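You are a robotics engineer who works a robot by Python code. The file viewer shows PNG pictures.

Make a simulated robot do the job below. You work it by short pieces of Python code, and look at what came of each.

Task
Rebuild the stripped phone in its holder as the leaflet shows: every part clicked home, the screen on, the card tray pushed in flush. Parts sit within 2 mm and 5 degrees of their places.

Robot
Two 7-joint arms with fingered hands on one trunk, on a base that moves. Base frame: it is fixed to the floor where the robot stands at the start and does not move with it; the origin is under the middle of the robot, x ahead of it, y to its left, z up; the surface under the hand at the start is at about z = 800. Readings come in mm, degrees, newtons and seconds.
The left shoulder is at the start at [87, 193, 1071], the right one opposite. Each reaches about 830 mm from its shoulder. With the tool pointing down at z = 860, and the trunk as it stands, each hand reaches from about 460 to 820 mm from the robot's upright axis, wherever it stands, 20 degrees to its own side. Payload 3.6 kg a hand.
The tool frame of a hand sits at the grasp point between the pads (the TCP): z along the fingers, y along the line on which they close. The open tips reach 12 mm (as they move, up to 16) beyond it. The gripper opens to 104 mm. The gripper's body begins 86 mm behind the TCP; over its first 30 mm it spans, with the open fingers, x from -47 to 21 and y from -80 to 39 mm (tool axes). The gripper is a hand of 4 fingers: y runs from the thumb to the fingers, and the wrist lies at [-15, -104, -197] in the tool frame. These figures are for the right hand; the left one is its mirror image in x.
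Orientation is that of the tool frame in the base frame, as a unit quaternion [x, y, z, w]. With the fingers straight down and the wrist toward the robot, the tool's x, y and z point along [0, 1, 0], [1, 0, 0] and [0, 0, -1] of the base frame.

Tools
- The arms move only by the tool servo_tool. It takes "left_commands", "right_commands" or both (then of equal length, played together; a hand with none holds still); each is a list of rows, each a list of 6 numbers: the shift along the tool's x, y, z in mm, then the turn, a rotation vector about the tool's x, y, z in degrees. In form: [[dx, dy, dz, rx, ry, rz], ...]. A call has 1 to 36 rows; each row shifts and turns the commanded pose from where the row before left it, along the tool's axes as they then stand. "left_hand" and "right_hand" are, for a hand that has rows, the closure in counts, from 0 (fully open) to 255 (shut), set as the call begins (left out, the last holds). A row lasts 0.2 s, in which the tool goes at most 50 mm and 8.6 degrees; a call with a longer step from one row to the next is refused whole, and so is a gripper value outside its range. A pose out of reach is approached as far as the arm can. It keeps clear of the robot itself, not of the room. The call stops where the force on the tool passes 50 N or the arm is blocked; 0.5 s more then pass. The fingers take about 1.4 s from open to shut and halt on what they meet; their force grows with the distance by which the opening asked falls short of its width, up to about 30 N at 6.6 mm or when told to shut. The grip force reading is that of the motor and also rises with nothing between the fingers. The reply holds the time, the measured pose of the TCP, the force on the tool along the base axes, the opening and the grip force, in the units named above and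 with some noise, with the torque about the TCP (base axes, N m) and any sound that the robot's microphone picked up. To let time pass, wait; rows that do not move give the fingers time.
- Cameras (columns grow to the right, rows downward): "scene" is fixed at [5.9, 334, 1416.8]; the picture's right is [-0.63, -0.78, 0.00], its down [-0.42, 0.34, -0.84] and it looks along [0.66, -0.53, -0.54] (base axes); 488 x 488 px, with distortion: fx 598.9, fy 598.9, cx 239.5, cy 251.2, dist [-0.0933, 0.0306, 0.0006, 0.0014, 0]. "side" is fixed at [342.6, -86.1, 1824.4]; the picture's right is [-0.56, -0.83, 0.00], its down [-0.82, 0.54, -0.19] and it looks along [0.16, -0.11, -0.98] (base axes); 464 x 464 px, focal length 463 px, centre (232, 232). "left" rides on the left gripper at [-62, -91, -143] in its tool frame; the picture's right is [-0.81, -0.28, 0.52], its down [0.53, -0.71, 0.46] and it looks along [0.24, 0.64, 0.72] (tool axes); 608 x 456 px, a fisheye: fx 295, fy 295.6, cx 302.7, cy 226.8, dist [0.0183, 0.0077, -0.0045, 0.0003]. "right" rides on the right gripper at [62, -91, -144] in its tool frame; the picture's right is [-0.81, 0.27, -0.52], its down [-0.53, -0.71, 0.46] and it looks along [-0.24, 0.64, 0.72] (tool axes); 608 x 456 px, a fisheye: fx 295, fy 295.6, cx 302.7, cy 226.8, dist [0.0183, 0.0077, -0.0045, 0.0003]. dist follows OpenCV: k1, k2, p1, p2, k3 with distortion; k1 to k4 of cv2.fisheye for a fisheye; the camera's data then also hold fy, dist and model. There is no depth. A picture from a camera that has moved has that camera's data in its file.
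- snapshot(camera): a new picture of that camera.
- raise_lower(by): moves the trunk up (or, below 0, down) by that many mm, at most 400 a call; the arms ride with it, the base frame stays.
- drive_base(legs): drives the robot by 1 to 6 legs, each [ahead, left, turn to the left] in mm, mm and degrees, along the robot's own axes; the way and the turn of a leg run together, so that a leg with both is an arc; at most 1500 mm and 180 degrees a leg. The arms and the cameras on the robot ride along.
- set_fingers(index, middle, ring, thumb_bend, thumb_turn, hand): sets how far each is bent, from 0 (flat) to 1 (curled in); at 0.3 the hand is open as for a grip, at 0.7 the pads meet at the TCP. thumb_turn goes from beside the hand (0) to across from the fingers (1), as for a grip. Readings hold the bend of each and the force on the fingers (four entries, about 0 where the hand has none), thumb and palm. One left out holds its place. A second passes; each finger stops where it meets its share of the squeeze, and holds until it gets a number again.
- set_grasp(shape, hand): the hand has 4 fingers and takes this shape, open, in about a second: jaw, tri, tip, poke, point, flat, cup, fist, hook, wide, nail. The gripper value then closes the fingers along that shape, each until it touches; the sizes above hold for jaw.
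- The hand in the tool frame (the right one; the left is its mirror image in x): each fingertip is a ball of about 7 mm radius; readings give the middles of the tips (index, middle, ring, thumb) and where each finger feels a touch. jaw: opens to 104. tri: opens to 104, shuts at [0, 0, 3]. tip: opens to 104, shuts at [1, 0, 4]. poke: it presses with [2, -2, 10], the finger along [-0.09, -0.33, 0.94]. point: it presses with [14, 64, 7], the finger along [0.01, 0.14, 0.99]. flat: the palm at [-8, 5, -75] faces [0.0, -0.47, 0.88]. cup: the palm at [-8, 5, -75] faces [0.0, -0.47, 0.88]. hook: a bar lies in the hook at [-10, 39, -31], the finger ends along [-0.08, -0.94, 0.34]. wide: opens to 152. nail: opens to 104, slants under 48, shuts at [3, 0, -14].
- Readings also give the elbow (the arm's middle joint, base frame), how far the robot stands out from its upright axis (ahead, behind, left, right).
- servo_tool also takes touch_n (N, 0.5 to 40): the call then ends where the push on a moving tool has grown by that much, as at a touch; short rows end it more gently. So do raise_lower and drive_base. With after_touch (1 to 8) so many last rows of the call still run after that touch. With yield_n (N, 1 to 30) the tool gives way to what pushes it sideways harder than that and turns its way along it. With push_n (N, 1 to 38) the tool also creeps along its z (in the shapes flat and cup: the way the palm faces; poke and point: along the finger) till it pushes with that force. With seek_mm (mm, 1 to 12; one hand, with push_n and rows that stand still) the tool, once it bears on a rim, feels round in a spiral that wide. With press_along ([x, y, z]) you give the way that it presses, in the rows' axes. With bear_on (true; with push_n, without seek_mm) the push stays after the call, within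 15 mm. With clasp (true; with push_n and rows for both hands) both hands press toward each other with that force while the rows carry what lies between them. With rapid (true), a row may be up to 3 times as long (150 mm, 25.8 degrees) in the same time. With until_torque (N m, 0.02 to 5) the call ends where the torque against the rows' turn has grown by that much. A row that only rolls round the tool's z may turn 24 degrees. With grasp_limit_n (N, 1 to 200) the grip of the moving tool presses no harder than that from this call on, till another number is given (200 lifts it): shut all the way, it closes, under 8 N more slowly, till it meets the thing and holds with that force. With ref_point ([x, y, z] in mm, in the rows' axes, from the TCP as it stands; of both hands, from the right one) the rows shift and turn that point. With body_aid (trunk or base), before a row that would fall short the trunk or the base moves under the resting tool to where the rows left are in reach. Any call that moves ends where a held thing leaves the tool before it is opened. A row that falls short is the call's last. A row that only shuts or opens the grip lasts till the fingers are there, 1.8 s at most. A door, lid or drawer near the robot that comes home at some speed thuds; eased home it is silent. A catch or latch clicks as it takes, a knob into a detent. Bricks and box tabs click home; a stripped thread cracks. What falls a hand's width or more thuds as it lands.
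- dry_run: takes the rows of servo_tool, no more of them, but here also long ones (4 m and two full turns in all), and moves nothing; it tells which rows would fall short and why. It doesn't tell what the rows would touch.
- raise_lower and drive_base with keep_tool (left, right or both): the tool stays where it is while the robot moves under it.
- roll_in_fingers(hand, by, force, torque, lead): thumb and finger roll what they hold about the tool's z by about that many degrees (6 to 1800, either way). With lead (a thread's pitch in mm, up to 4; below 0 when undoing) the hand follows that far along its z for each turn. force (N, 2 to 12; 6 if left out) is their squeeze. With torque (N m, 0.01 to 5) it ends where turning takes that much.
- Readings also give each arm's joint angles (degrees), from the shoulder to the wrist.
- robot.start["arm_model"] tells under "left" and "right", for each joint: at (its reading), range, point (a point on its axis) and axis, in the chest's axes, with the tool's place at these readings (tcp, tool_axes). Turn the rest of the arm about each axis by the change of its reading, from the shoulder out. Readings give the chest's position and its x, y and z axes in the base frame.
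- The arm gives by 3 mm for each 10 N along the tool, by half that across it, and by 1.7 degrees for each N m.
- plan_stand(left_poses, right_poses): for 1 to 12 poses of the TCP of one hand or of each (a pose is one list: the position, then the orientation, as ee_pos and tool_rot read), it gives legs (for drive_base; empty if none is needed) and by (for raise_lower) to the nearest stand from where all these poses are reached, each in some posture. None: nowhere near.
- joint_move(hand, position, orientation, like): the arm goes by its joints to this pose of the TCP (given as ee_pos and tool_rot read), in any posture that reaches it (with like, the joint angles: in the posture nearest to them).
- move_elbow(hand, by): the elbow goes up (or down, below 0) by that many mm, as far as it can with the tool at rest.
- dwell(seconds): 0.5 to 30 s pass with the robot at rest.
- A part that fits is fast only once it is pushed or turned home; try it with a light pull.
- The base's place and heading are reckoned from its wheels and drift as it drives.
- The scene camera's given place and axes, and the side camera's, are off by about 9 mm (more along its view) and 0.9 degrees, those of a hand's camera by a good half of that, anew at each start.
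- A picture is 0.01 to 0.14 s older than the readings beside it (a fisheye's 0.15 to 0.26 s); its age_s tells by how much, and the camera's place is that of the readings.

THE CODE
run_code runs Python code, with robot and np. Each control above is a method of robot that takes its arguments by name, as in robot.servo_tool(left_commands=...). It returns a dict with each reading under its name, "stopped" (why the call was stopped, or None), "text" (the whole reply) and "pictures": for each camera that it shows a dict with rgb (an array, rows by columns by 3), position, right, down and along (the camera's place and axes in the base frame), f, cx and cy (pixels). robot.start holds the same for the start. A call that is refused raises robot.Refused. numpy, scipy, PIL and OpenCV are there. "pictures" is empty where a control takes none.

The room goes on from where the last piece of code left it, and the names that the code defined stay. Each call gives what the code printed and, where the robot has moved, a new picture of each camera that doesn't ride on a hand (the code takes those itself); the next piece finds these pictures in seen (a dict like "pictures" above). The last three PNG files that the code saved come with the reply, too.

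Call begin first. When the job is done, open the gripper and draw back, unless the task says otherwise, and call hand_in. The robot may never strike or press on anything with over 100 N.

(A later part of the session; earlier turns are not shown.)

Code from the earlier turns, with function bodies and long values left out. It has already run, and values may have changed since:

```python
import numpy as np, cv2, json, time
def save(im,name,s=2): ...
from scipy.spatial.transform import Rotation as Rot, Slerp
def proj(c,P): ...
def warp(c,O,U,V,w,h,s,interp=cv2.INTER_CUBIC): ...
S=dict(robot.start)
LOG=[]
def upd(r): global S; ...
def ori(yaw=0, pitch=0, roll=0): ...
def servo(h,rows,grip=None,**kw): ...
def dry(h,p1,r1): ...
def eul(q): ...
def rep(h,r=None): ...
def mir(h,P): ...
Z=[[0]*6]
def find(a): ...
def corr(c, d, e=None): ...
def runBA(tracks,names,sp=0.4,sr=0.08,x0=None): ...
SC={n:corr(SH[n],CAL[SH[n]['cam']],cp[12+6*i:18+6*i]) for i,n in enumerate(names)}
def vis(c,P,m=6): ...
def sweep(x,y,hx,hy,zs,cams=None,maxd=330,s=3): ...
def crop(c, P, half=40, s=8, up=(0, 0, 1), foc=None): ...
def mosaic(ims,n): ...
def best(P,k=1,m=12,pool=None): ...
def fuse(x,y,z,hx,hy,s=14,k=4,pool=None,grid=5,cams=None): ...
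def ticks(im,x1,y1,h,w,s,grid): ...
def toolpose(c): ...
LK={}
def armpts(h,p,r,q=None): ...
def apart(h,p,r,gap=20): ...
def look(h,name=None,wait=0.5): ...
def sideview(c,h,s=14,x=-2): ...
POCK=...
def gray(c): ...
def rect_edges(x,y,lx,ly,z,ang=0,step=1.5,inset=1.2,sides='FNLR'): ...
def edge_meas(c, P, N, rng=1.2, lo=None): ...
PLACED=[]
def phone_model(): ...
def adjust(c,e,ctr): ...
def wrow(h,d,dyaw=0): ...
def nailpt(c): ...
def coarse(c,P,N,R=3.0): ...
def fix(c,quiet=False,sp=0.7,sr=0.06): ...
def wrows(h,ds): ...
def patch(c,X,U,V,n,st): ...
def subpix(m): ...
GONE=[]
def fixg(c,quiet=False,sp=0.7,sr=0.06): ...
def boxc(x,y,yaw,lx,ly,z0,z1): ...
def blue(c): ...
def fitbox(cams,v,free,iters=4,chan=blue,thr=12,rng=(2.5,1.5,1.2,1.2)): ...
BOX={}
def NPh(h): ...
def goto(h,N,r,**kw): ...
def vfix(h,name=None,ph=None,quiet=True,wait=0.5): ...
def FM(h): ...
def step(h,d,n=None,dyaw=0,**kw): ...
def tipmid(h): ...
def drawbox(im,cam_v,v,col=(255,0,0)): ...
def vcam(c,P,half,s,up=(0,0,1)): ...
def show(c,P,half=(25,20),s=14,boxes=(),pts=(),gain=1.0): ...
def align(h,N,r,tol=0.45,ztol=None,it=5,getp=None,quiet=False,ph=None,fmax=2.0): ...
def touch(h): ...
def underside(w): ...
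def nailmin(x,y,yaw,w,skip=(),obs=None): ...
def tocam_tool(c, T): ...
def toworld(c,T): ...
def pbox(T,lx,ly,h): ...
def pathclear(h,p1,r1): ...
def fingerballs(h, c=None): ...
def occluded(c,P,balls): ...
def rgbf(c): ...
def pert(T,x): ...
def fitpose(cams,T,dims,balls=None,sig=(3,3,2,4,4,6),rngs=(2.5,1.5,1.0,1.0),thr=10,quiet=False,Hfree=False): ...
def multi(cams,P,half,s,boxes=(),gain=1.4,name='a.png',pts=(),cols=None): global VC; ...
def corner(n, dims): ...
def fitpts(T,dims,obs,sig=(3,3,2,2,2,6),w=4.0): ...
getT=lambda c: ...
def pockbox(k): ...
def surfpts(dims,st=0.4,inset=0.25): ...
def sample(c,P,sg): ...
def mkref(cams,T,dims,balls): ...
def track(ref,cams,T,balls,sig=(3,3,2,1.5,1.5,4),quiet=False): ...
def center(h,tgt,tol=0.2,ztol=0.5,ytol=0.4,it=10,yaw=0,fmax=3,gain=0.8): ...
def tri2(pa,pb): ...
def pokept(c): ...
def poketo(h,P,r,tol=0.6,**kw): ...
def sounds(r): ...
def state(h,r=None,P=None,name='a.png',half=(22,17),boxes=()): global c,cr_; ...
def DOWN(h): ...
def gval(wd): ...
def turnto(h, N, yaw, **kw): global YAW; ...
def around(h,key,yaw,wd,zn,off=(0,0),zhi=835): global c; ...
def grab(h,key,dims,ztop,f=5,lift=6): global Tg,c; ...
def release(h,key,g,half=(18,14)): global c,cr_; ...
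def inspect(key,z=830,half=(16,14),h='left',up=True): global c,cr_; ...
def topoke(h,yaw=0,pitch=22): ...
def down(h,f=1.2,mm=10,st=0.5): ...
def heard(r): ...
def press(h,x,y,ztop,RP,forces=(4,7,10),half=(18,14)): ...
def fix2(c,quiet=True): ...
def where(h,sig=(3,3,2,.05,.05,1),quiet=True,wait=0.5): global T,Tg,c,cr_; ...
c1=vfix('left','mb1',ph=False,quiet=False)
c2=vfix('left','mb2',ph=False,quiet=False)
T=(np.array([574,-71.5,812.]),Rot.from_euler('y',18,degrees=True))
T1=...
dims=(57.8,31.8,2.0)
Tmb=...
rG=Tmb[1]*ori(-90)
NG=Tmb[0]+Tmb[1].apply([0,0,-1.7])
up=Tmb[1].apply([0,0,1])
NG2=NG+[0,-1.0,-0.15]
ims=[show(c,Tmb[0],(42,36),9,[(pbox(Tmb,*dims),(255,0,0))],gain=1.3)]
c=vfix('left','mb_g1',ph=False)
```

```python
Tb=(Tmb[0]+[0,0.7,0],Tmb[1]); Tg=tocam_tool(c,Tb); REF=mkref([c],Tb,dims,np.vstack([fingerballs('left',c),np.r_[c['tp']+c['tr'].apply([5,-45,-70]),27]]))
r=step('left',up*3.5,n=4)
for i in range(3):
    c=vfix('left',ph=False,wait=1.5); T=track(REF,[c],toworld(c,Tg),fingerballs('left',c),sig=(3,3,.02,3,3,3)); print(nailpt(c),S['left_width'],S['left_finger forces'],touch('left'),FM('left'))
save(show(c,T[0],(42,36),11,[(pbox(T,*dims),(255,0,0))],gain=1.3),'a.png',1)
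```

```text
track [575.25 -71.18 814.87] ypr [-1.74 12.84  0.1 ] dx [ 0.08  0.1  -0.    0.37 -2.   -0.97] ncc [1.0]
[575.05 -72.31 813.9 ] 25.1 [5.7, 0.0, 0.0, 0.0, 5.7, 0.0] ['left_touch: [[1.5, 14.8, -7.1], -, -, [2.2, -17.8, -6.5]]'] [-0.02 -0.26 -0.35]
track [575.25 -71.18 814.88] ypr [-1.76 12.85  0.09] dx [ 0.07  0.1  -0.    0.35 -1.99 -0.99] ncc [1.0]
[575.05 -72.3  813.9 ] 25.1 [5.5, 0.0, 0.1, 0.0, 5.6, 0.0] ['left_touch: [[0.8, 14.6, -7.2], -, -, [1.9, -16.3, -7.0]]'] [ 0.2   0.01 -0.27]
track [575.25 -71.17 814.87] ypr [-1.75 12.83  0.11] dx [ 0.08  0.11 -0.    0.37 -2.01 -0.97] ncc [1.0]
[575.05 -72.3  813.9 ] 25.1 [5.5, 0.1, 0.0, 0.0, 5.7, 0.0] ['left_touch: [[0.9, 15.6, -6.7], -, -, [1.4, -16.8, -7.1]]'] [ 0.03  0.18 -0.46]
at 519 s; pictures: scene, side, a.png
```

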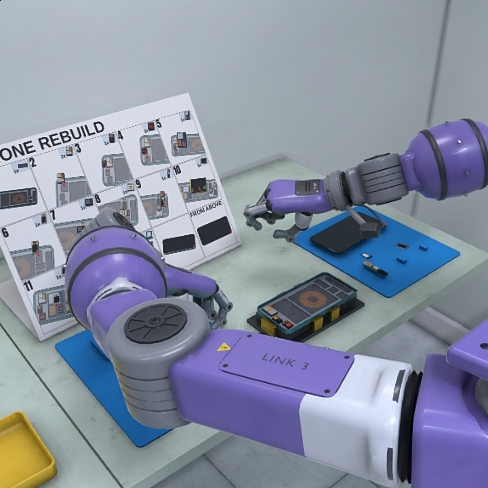

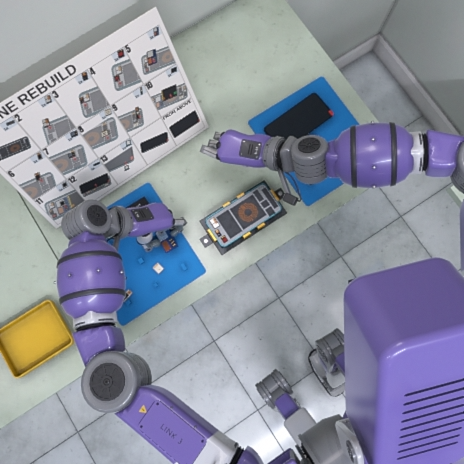

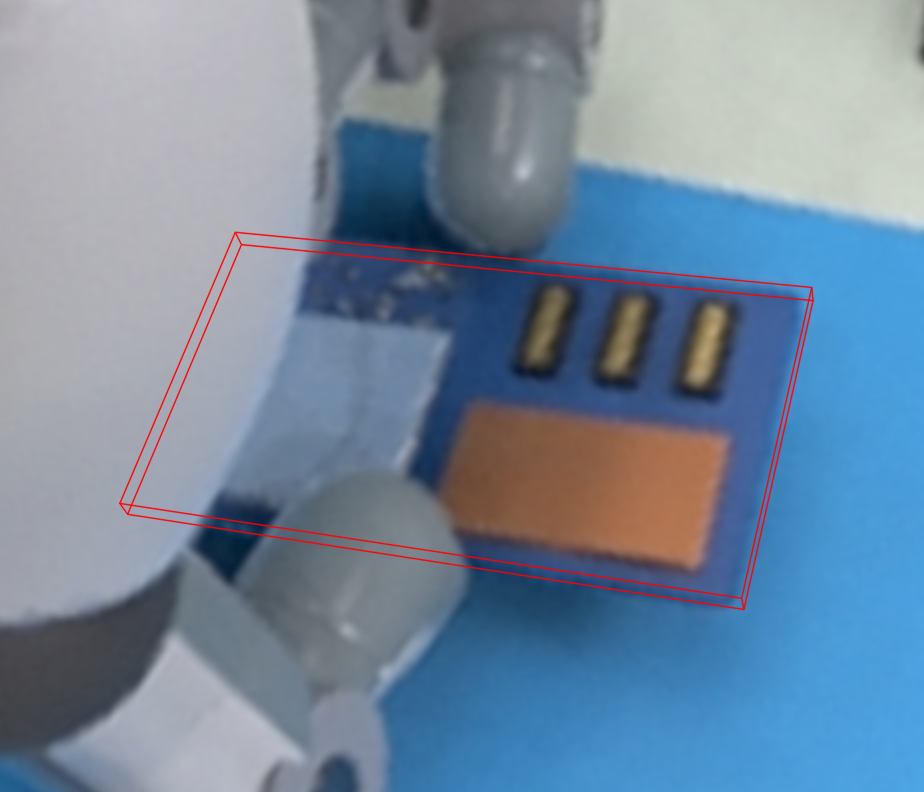

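```python
Tg=tocam_tool(c,T); rT=Tg[1].inv(); print(Tg[0],eul(rT))
def handballs(h,c): return np.vstack([fingerballs(h,c),np.r_[c['tp']+c['tr'].apply(mir(h,[-5,-45,-70])),27]])
step('left',[0,0,20],n=6)
goto('left',[565,-80,850],rT,step=6,astep=3)
c=vfix('left',ph=False); T=track(REF,[c],toworld(c,Tg),handballs('left',c),sig=(3,3,.02,3,3,3)); print(S['left_width'],S['left_finger forces'],touch('left'))
pk=POCK['mb']; print(pathclear('left',[pk[0]+3,pk[1]-1,838],rT))
if S['left_finger forces'][0]>3:
    goto('left',[pk[0],pk[1]-1,845],rT,step=10)
    c=vfix('left',quiet=False); cr_=vfix('right',ph=True,quiet=False,wait=0); T=track(REF,[c],toworld(c,Tg),handballs('left',c),sig=(3,3,.02,3,3,3))
    multi([c,cr_],T[0]-[0,0,4],(40,32),10,[(pbox(T,*dims),(255,0,0))],name='b.png'); multi([c,cr_],T[0]-[0,0,4],(40,32),10)
```

```text
[-2.67 -1.12 -7.3 ] [-89.18   0.72  -2.01]
left t 521.5 p [565.8 -80.  846.3] ypr [-89.4   0.9  -2.1] F [-0.4, 0.4, 0.8] w 25.0 g 5.0 stop None ["left joints allow a turn about the tool's z of: [80.0, -230.0]"]
track [563.92 -78.99 852.53] ypr [-0.25 -0.85  2.7 ] dx [ 0.22  0.13 -0.    3.02 -0.97 -0.08] ncc [0.93]
25.0 [5.5, 0.0, 0.0, 0.0, 5.7, 0.0] ['left_touch: [[0.4, 14.9, -7.5], -, -, [1.2, -16.6, -7.2]]']
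(27, (153, 824), 'every row is in reach')
left t 525.1 p [ 530.  -205.9  837.4] ypr [-88.8   0.9  -2.2] F [0.3, 0.0, 0.6] w 25.0 g 5.4 stop None ["left joints allow a turn about the tool's z of: [120.0, -130.0]"]
fix left [-0.23 -0.14  0.61  0.06 -0.01 -0.18] n 221 132 mad 0.077
fix right [ 0.25  1.15  0.17  0.03 -0.07 -0.19] n 218 90 mad 0.058
track [ 527.32 -204.26  845.29] ypr [-0.97 -0.69  2.19] dx [ 0.29 -0.05 -0.    2.37 -0.78 -1.1 ] ncc [0.93]
at 526 s; pictures: scene, side, b.png, a.png
```

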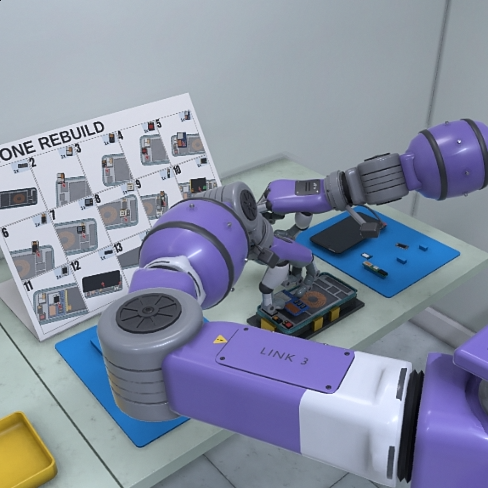

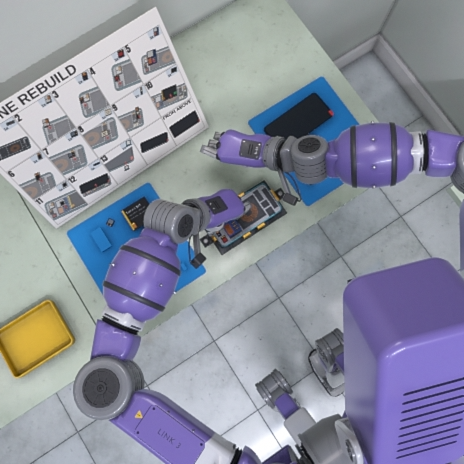

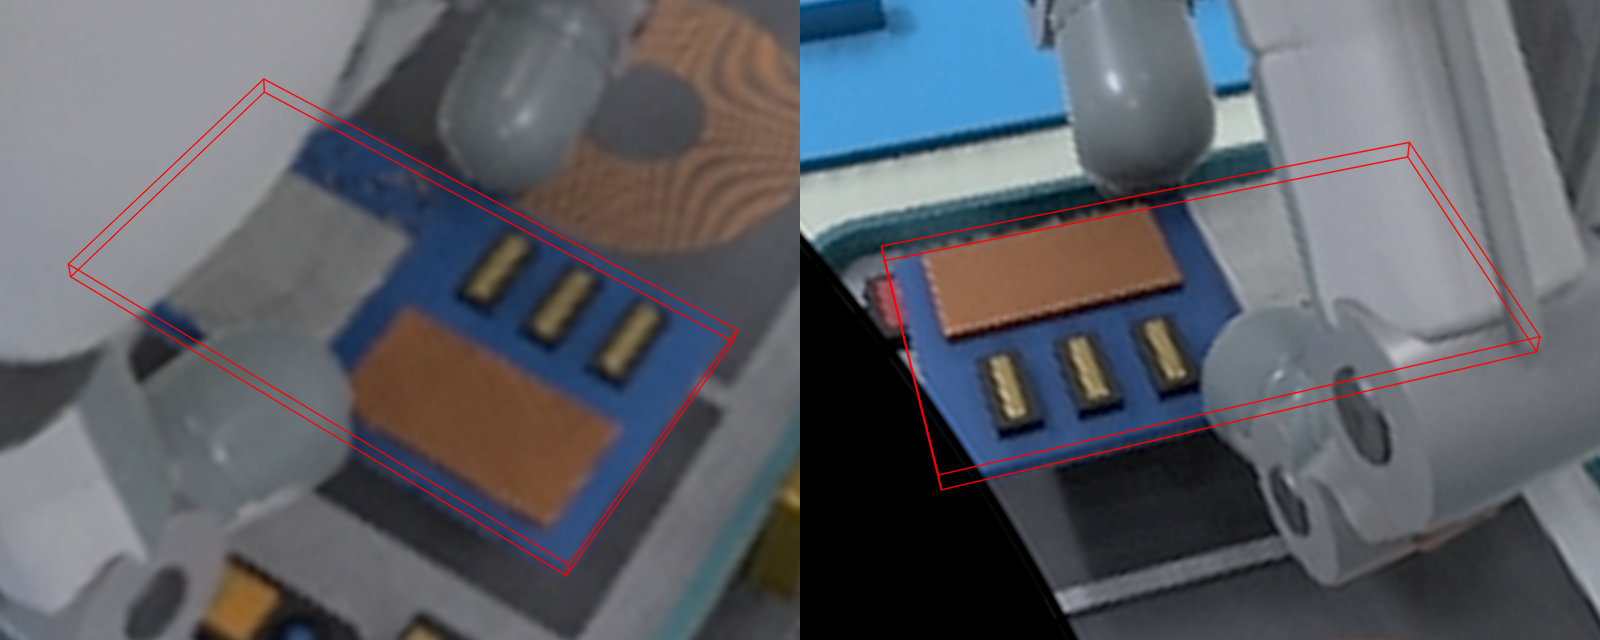

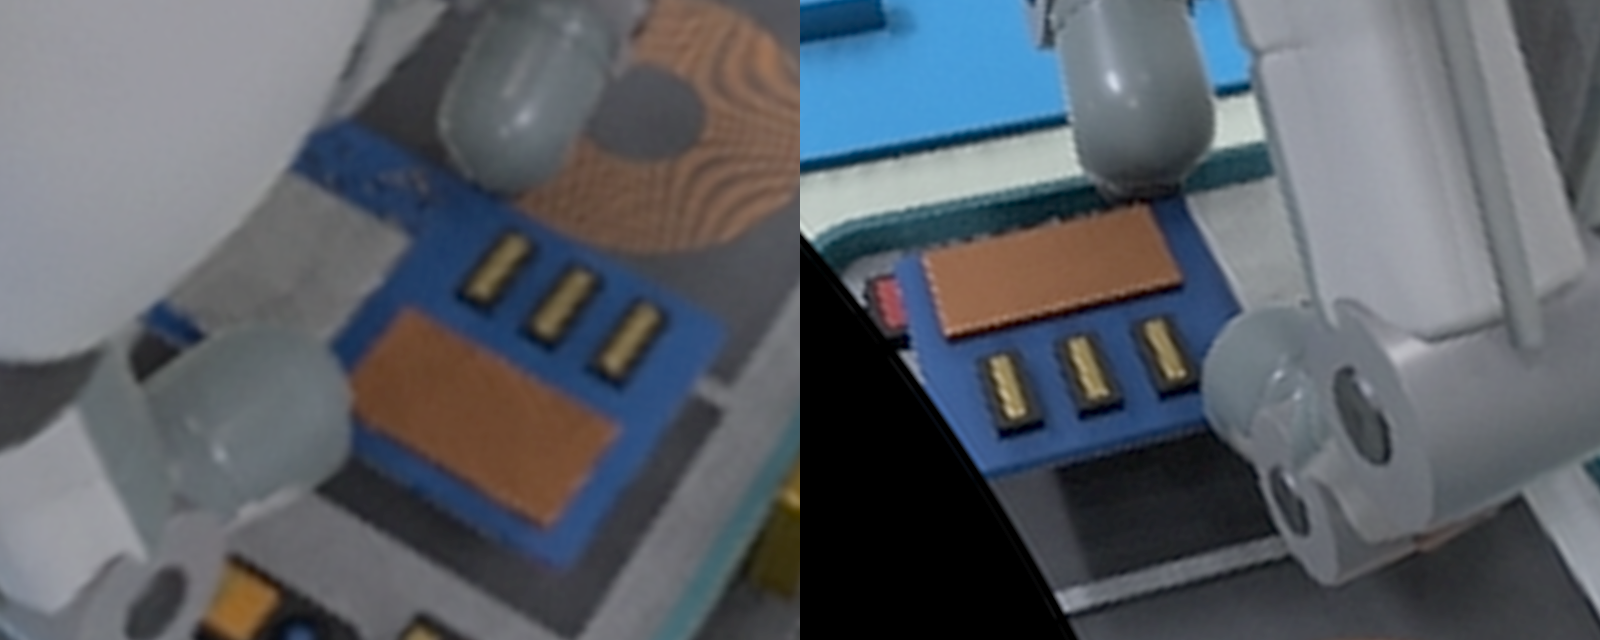

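```python
fix.__defaults__=(False,0.8,0.13); fixg.__defaults__=(False,0.8,0.1)
c=vfix('left',quiet=False); cr_=vfix('right',ph=True,quiet=False,wait=0)
multi([c,cr_],T[0]+[-13,0,0],(26,22),16,gain=1.3)
O=Tmb[0]+Tmb[1].apply([32,19,0]); ims=[warp(x,O+Tmb[1].apply([0,0,dz]),Tmb[1].apply([0,-1,0]),Tmb[1].apply([-1,0,0]),38,64,12).copy() for x,dz in((c1,0),(c1,1.2),(c2,1.2))]
for im in ims: ticks(im,32,19,64,38,12,5)
save(np.hstack(ims),'b.png',1)
```

```text
fix left [-0.09 -0.16  0.88  0.11  0.05 -0.2 ] n 224 129 mad 0.087
fix right [-0.03  1.25  0.13  0.01 -0.17 -0.26] n 214 90 mad 0.046
at 526 s; pictures: scene, side, a.png, b.png
```

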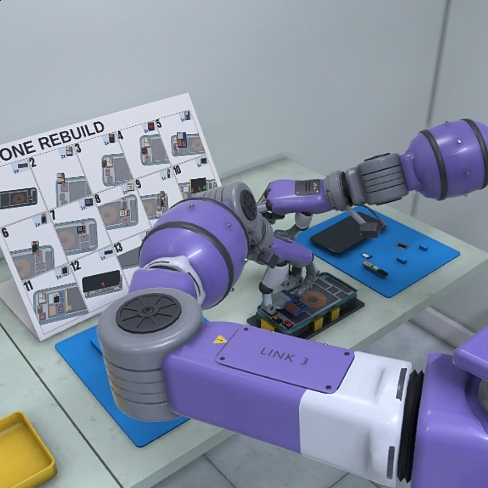

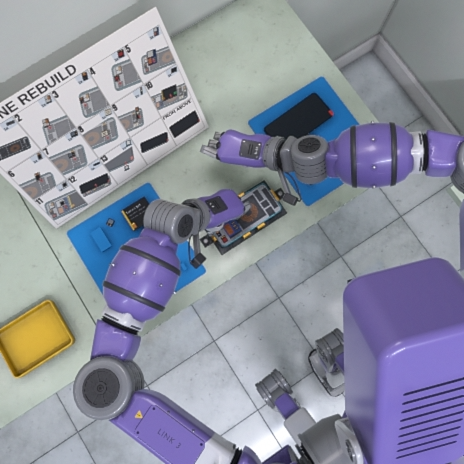

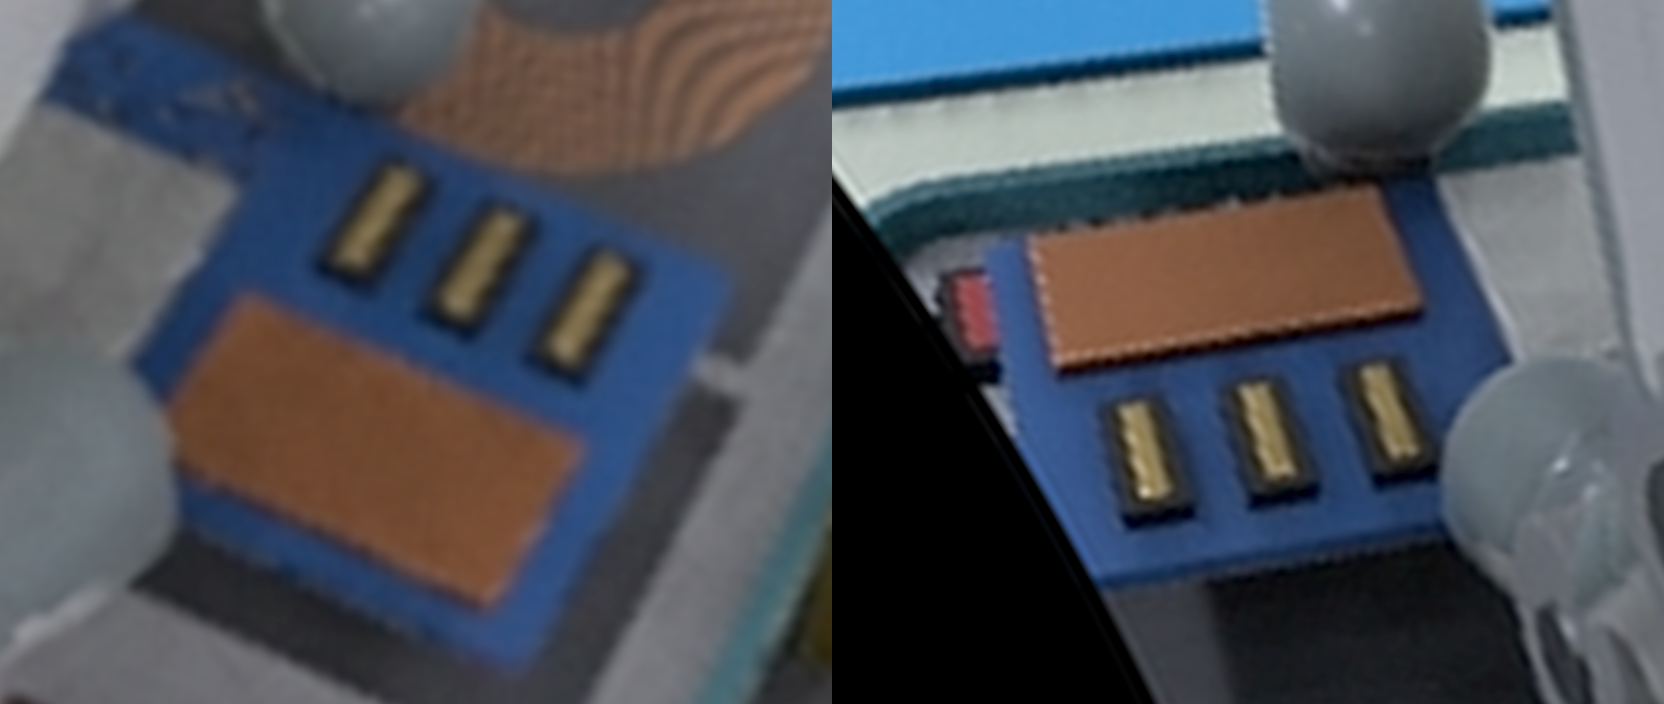

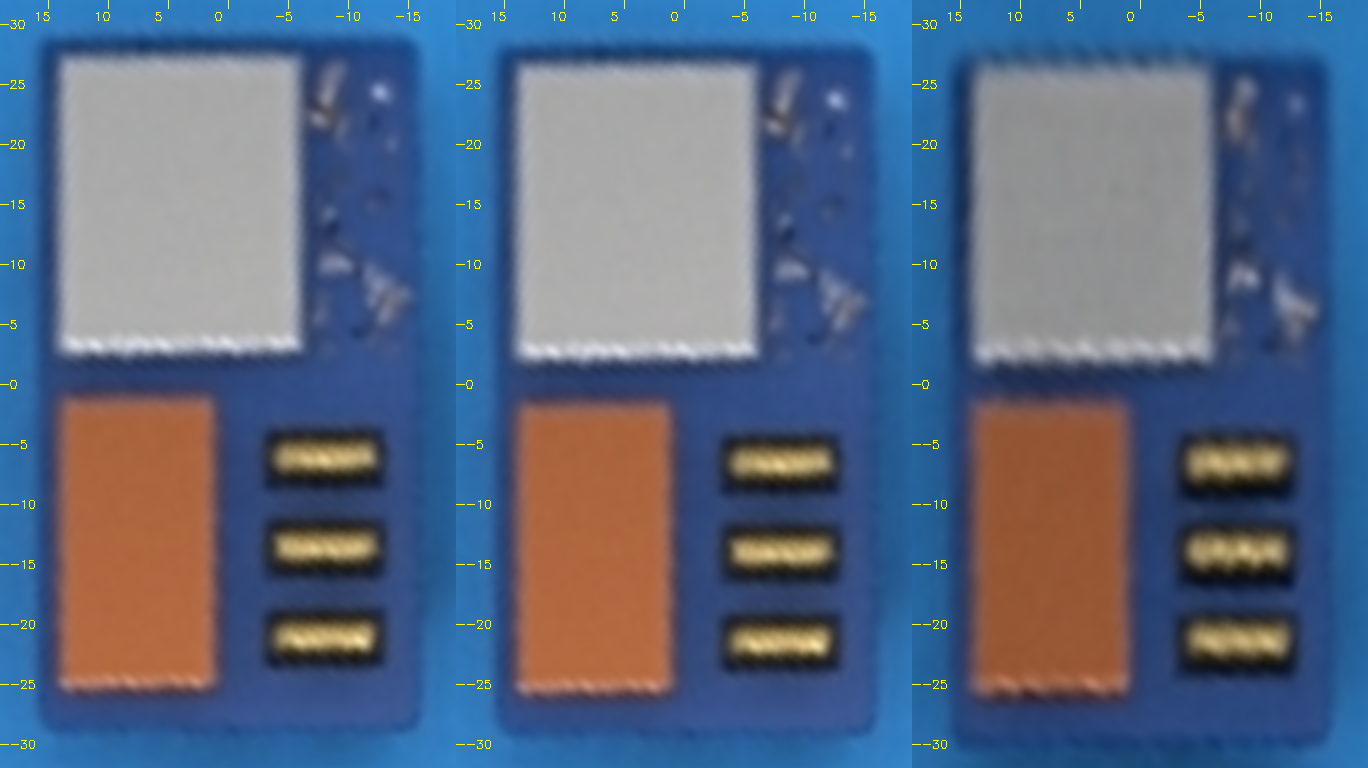

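```python
h_=1.2
T1=fitpts(T,dims,[([-6.5,-8.1,h_],(378,217)),([-14,-8.1,h_],(483,260)),([-21.5,-8.1,h_],(590,310)),([-1.5,1,h_],(248,287)),([-25.5,1,h_],(584,441)),([-25.5,14,h_],(487,605)),([2.3,-6.1,h_],(241,183)),
 ([-21.5,-8.1,h_],(1143,451)),([-14,-8.1,h_],(1265,432)),([-6.5,-8.1,h_],(1388,412)),([-25.5,14,h_],(1026,237)),([-25.5,1,h_],(1055,362)),([-1.5,1,h_],(1423,303)),([-1.5,14,h_],(1379,183)),
 ('FRt-NRt',(140,17)),('FRt-NRt',(700,250)),('FRb-NRb',(1150,585)),('FRb-NRb',(1430,540))],sig=(3,3,2,4,4,4),w=3)
multi([c,cr_],T[0]+[-13,0,0],(26,22),16,[(pbox(T1,*dims),(255,0,0))],gain=1.3,name='b.png')
Tg=tocam_tool(c,T1); rT=Tg[1].inv(); print(Tg[0],eul(rT))
```

```text
fit [ 527.71 -204.27  845.04] ypr [-0.66 -1.68 -0.27] res px [ 0. -3. -1. -0. -1. -4. -7. -1. -0. -2.  2.  1.  3.  1. -3.  1. -1. -0. -2.  0. -1. -1. -2.  1.  5.  2. -0.  1.  1.  5. -0.  2.]
[-2.05 -0.85 -6.99] [-88.36   0.53  -3.83]
at 526 s; pictures: b.png
```

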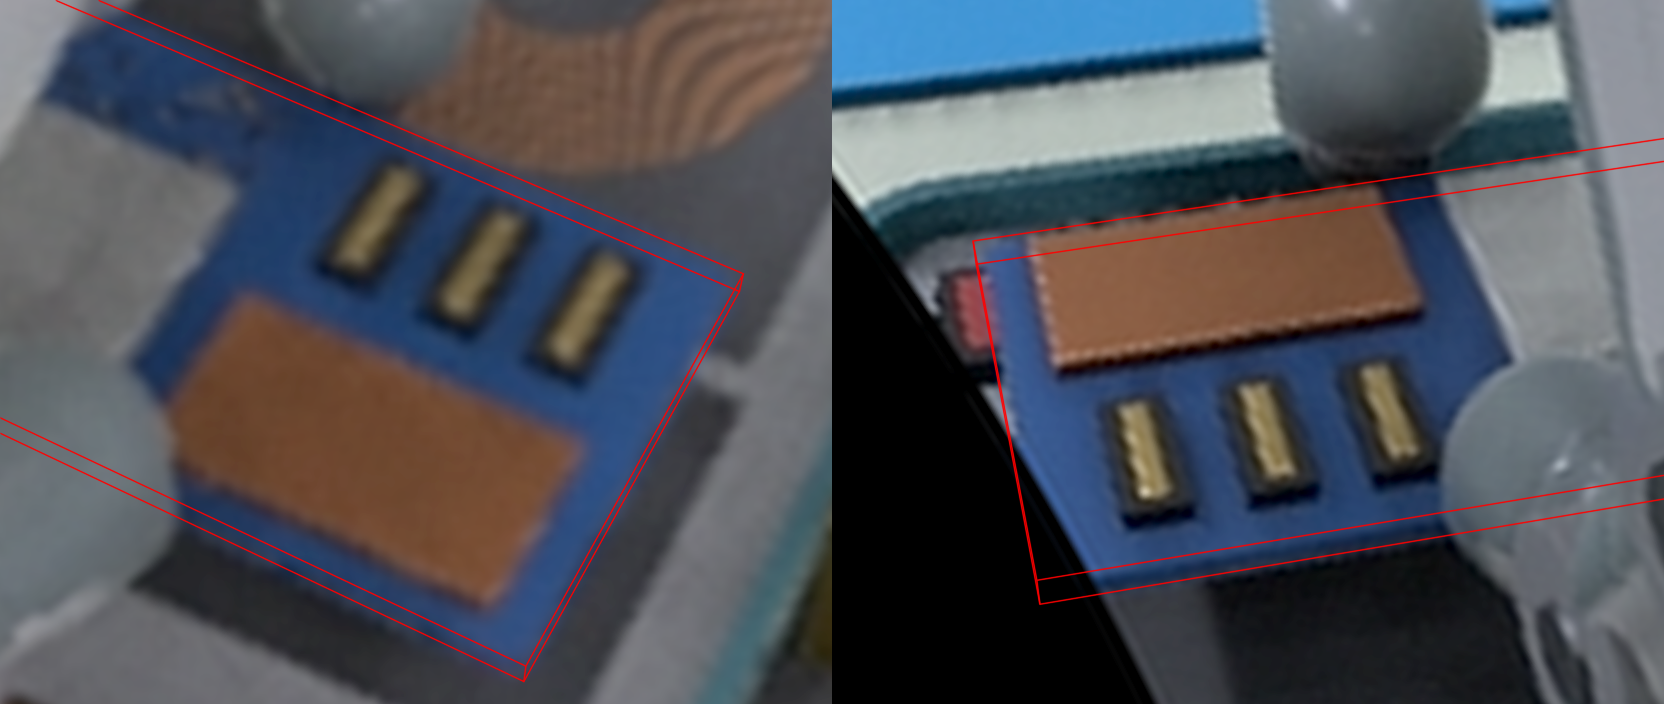

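```python
REF=mkref([c,cr_],T1,dims,fingerballs('left',c))
REF={k:(L[(L[:,0]<-3.5)&(L[:,0]>-28)&(L[:,2]==0)&(np.abs(L[:,1])<15)],cc,TT) for k,(L,cc,TT) in REF.items()}
L,cc,TT=REF['right']; uv=proj(cc,TT[0]+TT[1].apply(L)); REF['right']=(L[uv[:,0]>6],cc,TT)
USEOBS=True
rT=ori(-88.4,0.5,-3.3)
c=align('left',[pk[0],pk[1],834],rT,tol=0.7,ztol=1,it=2,getp=getT)
T=where('left',sig=(3,3,2,1,1,1),quiet=False); Tg=tocam_tool(c,T)
T=center('left',[pk[0]-0.4,pk[1],830.6],it=8,tol=0.3,ztol=0.5,ytol=0.25,fmax=1.5,gain=0.7)
print(nailpt(c),S['left_finger forces'],touch('left'))
multi([c,cr_],[pk[0]-13,pk[1],828],(26,22),16,[(pbox(T,*dims),(255,0,0)),(pockbox('mb'),(0,255,0))],gain=1.3)
```

```text
align left 2 at [ 527.24 -206.6   833.86] err [-0.64  0.8   0.14] ypr [-88.06   0.65  -3.28] F [-0.29 -0.11  0.06]
track [ 527.3  -206.47  833.96] ypr [ 0.21 -0.59 -0.43] dx [-0.05  0.11  0.08 -0.31 -0.05 -0.09] ncc [1.0, 0.92]
0 err [-1.07  0.62 -3.37] yaw -0.22 F [ 0.   -0.23 -0.01]
1 err [-0.35 -0.   -1.07] yaw 0.35 F [-0.06  0.02 -0.18]
2 err [ 0.41 -0.41 -0.26] yaw -0.15 F [-0.11  0.04  0.09]
3 err [ 0.43 -0.53 -0.25] yaw -0.14 F [0.15 0.14 0.11]
4 err [-0.33  0.21 -0.05] yaw -0.11 F [ 0.04 -0.1   0.26]
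5 err [-0.36  0.16 -0.04] yaw -0.16 F [-0.11  0.05 -0.18]
6 err [-0.37  0.19 -0.02] yaw -0.15 F [ 0.02  0.09 -0.07]
7 err [ 0.04 -0.03 -0.03] yaw 0.03 F [-0.06  0.01 -0.55]
[ 525.65 -206.76  829.9 ] [5.5, 0.0, 0.0, 0.1, 5.6, 0.0] ['left_touch: [[2.2, 14.8, -6.9], -, -, [2.5, -17.3, -7.3]]']
at 539 s; pictures: scene, side, a.png
```

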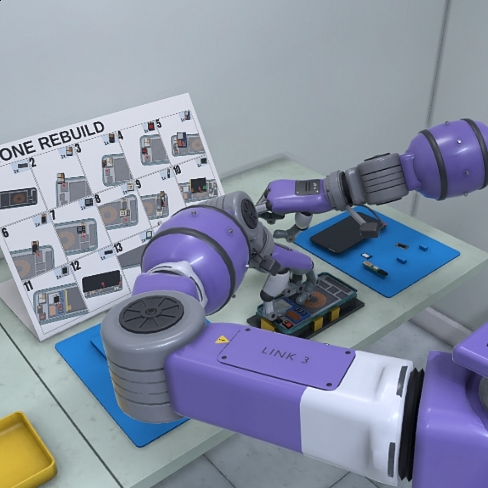

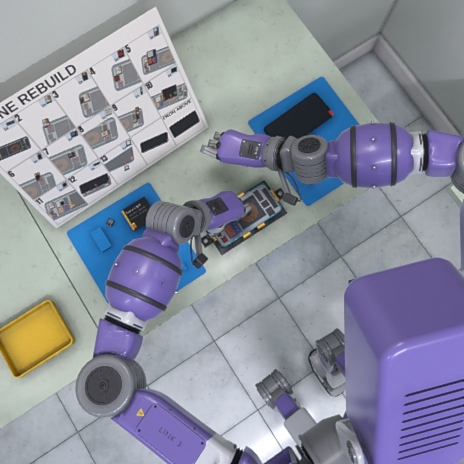

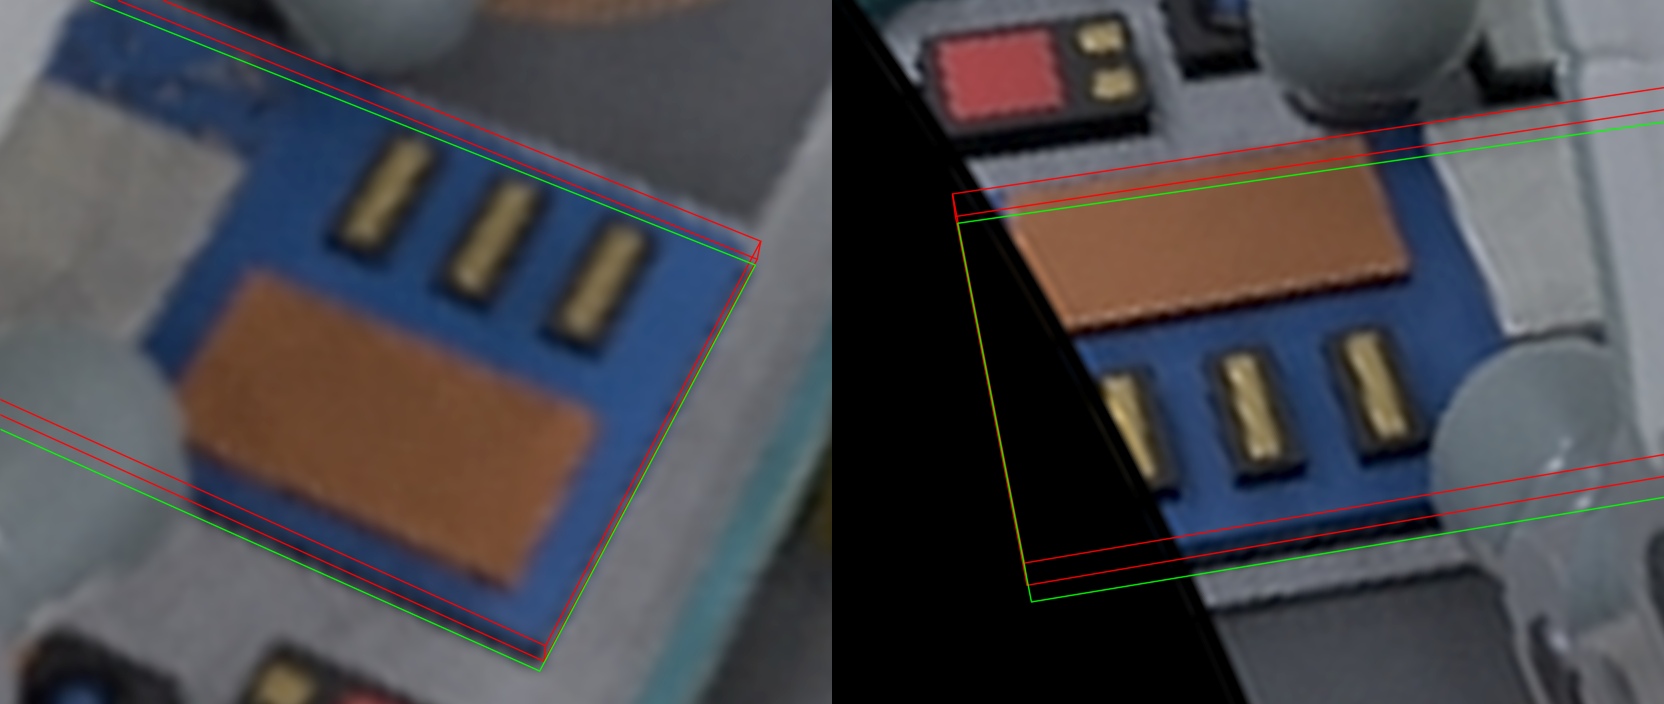

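```python
T=center('left',[pk[0]-0.3,pk[1],829.4],it=9,tol=0.3,ztol=0.5,ytol=0.25,fmax=2,gain=0.7)
print(nailpt(c),S['left_finger forces'],touch('left'))
if np.abs(T[0][:2]-[pk[0]-0.3,pk[1]]).max()<0.35:
    release('left','mb',gval(31),half=(36,30)); inspect('mb',z=828,half=(24,34))
```

```text
0 err [ 0.19  0.06 -1.2 ] yaw 0.13 F [ 0.08 -0.03 -0.28]
1 err [ 0.23  0.05 -0.22] yaw -0.14 F [-0.05  0.28  0.  ]
[ 525.56 -206.84  828.88] [5.6, 0.0, 0.0, 0.0, 5.9, 0.0] ['left_touch: [[2.7, 14.9, -7.2], -, -, [2.1, -16.9, -6.8]]']
31.7 [0.0, 0.0, 0.1, 0.0, 1.6, 0.0] []
[ 525.35 -207.59  829.16]
[ 500.37 -219.85  989.39]
at 546 s; pictures: scene, side, b.png, a.png
```

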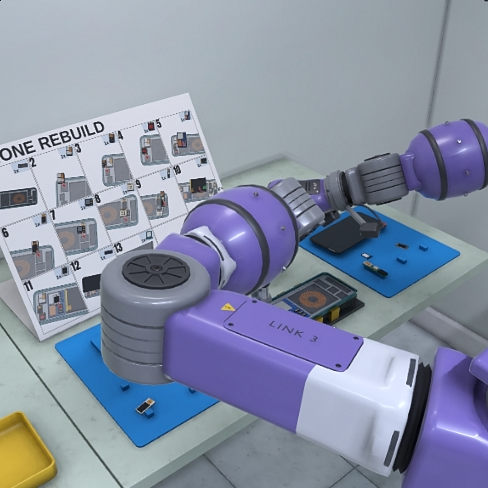

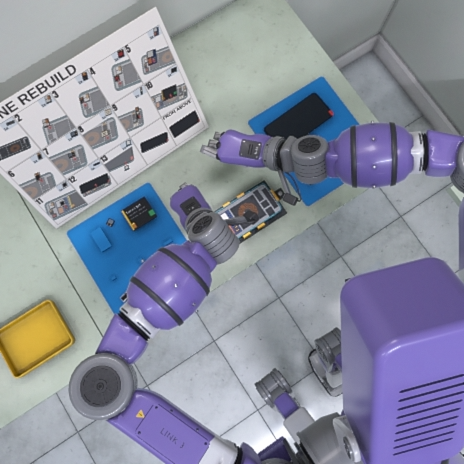

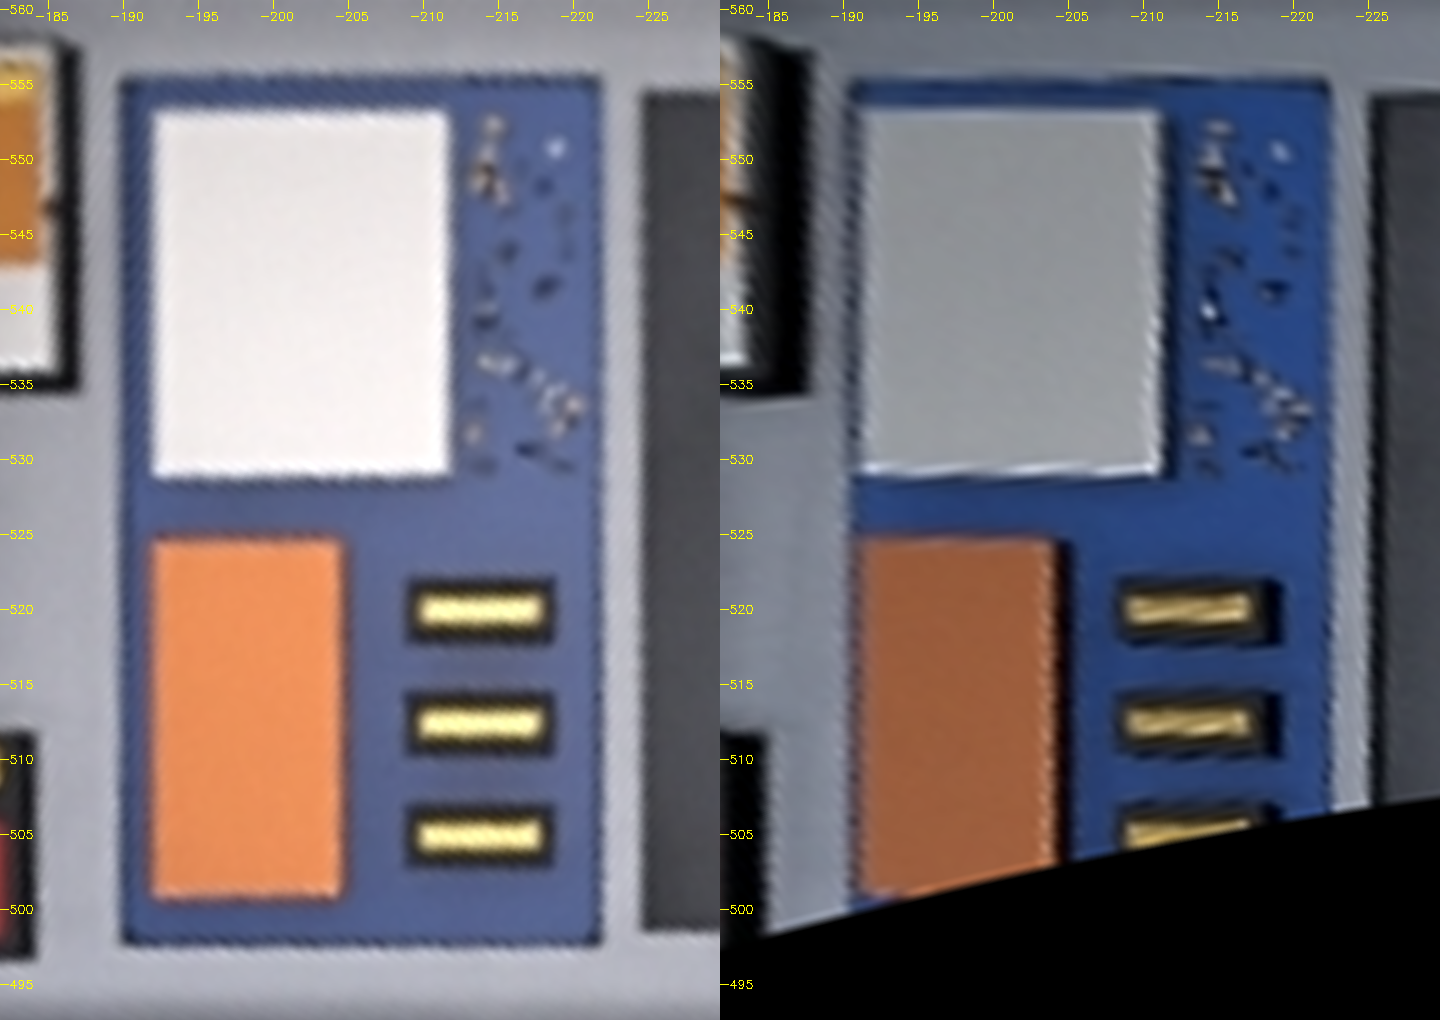

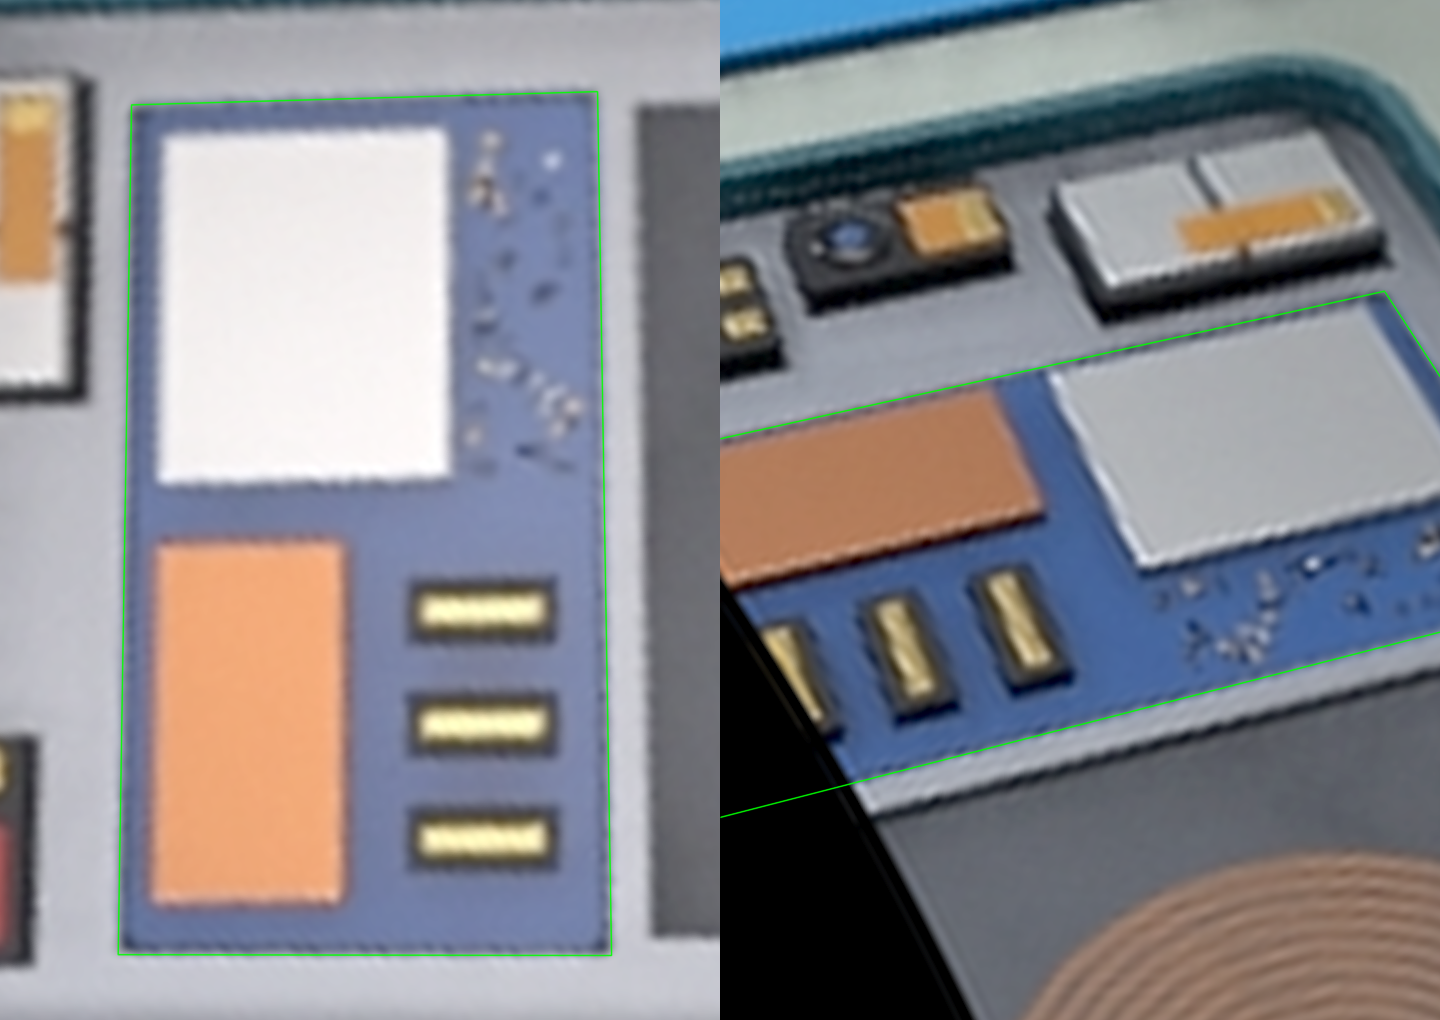

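```python
print([(l['time'],x) for l in LOG for x in l['text'].split('\n') if x.startswith('heard')])
RP=topoke('left')
print(pathclear('left',np.array([pk[0],pk[1],835.])-RP.apply(S['left_fingertips'][0]),RP))
poketo('left',[pk[0]+3,pk[1],850],RP,tol=2)
ok=press('left',pk[0]+4,pk[1],829,RP,forces=(4,7,10,14),half=(36,30)); print(ok)
if ok: PLACED.append('mb'); del BOX['mb']
```

```text
[(278.7, 'heard: snap'), (397.9, 'heard: snap'), (488.7, 'heard: snap')]
(35, (118, 804), 'every row is in reach')
align left 1 at [ 530.67 -206.1   850.4 ] err [-1.07  0.3  -0.4 ] ypr [ 0.06 22.12 -0.04] F [-0.3   0.18  0.01]
align left 2 at [ 530.35 -205.27  834.67] err [ 0.25 -0.53 -0.67] ypr [ 0.1  22.14 -0.01] F [-0.29  0.52  0.23]
tip [ 528.86 -203.88  828.37] F [-0.27 -0.25  1.51] [1.3, 0.1, 0.0, 0.0, 0.0, 0.0] ['left_touch: [[-2.8, 1.6, 10.3], -, -, -]'] ['heard: snap', "stopped in row 16 (left hand): the force on the tool changed by as much as was asked; the commanded pose now lies on the row's line, as far along as the tool got"]
['heard: snap']
at 560 s; pictures: scene, side, a.png
```

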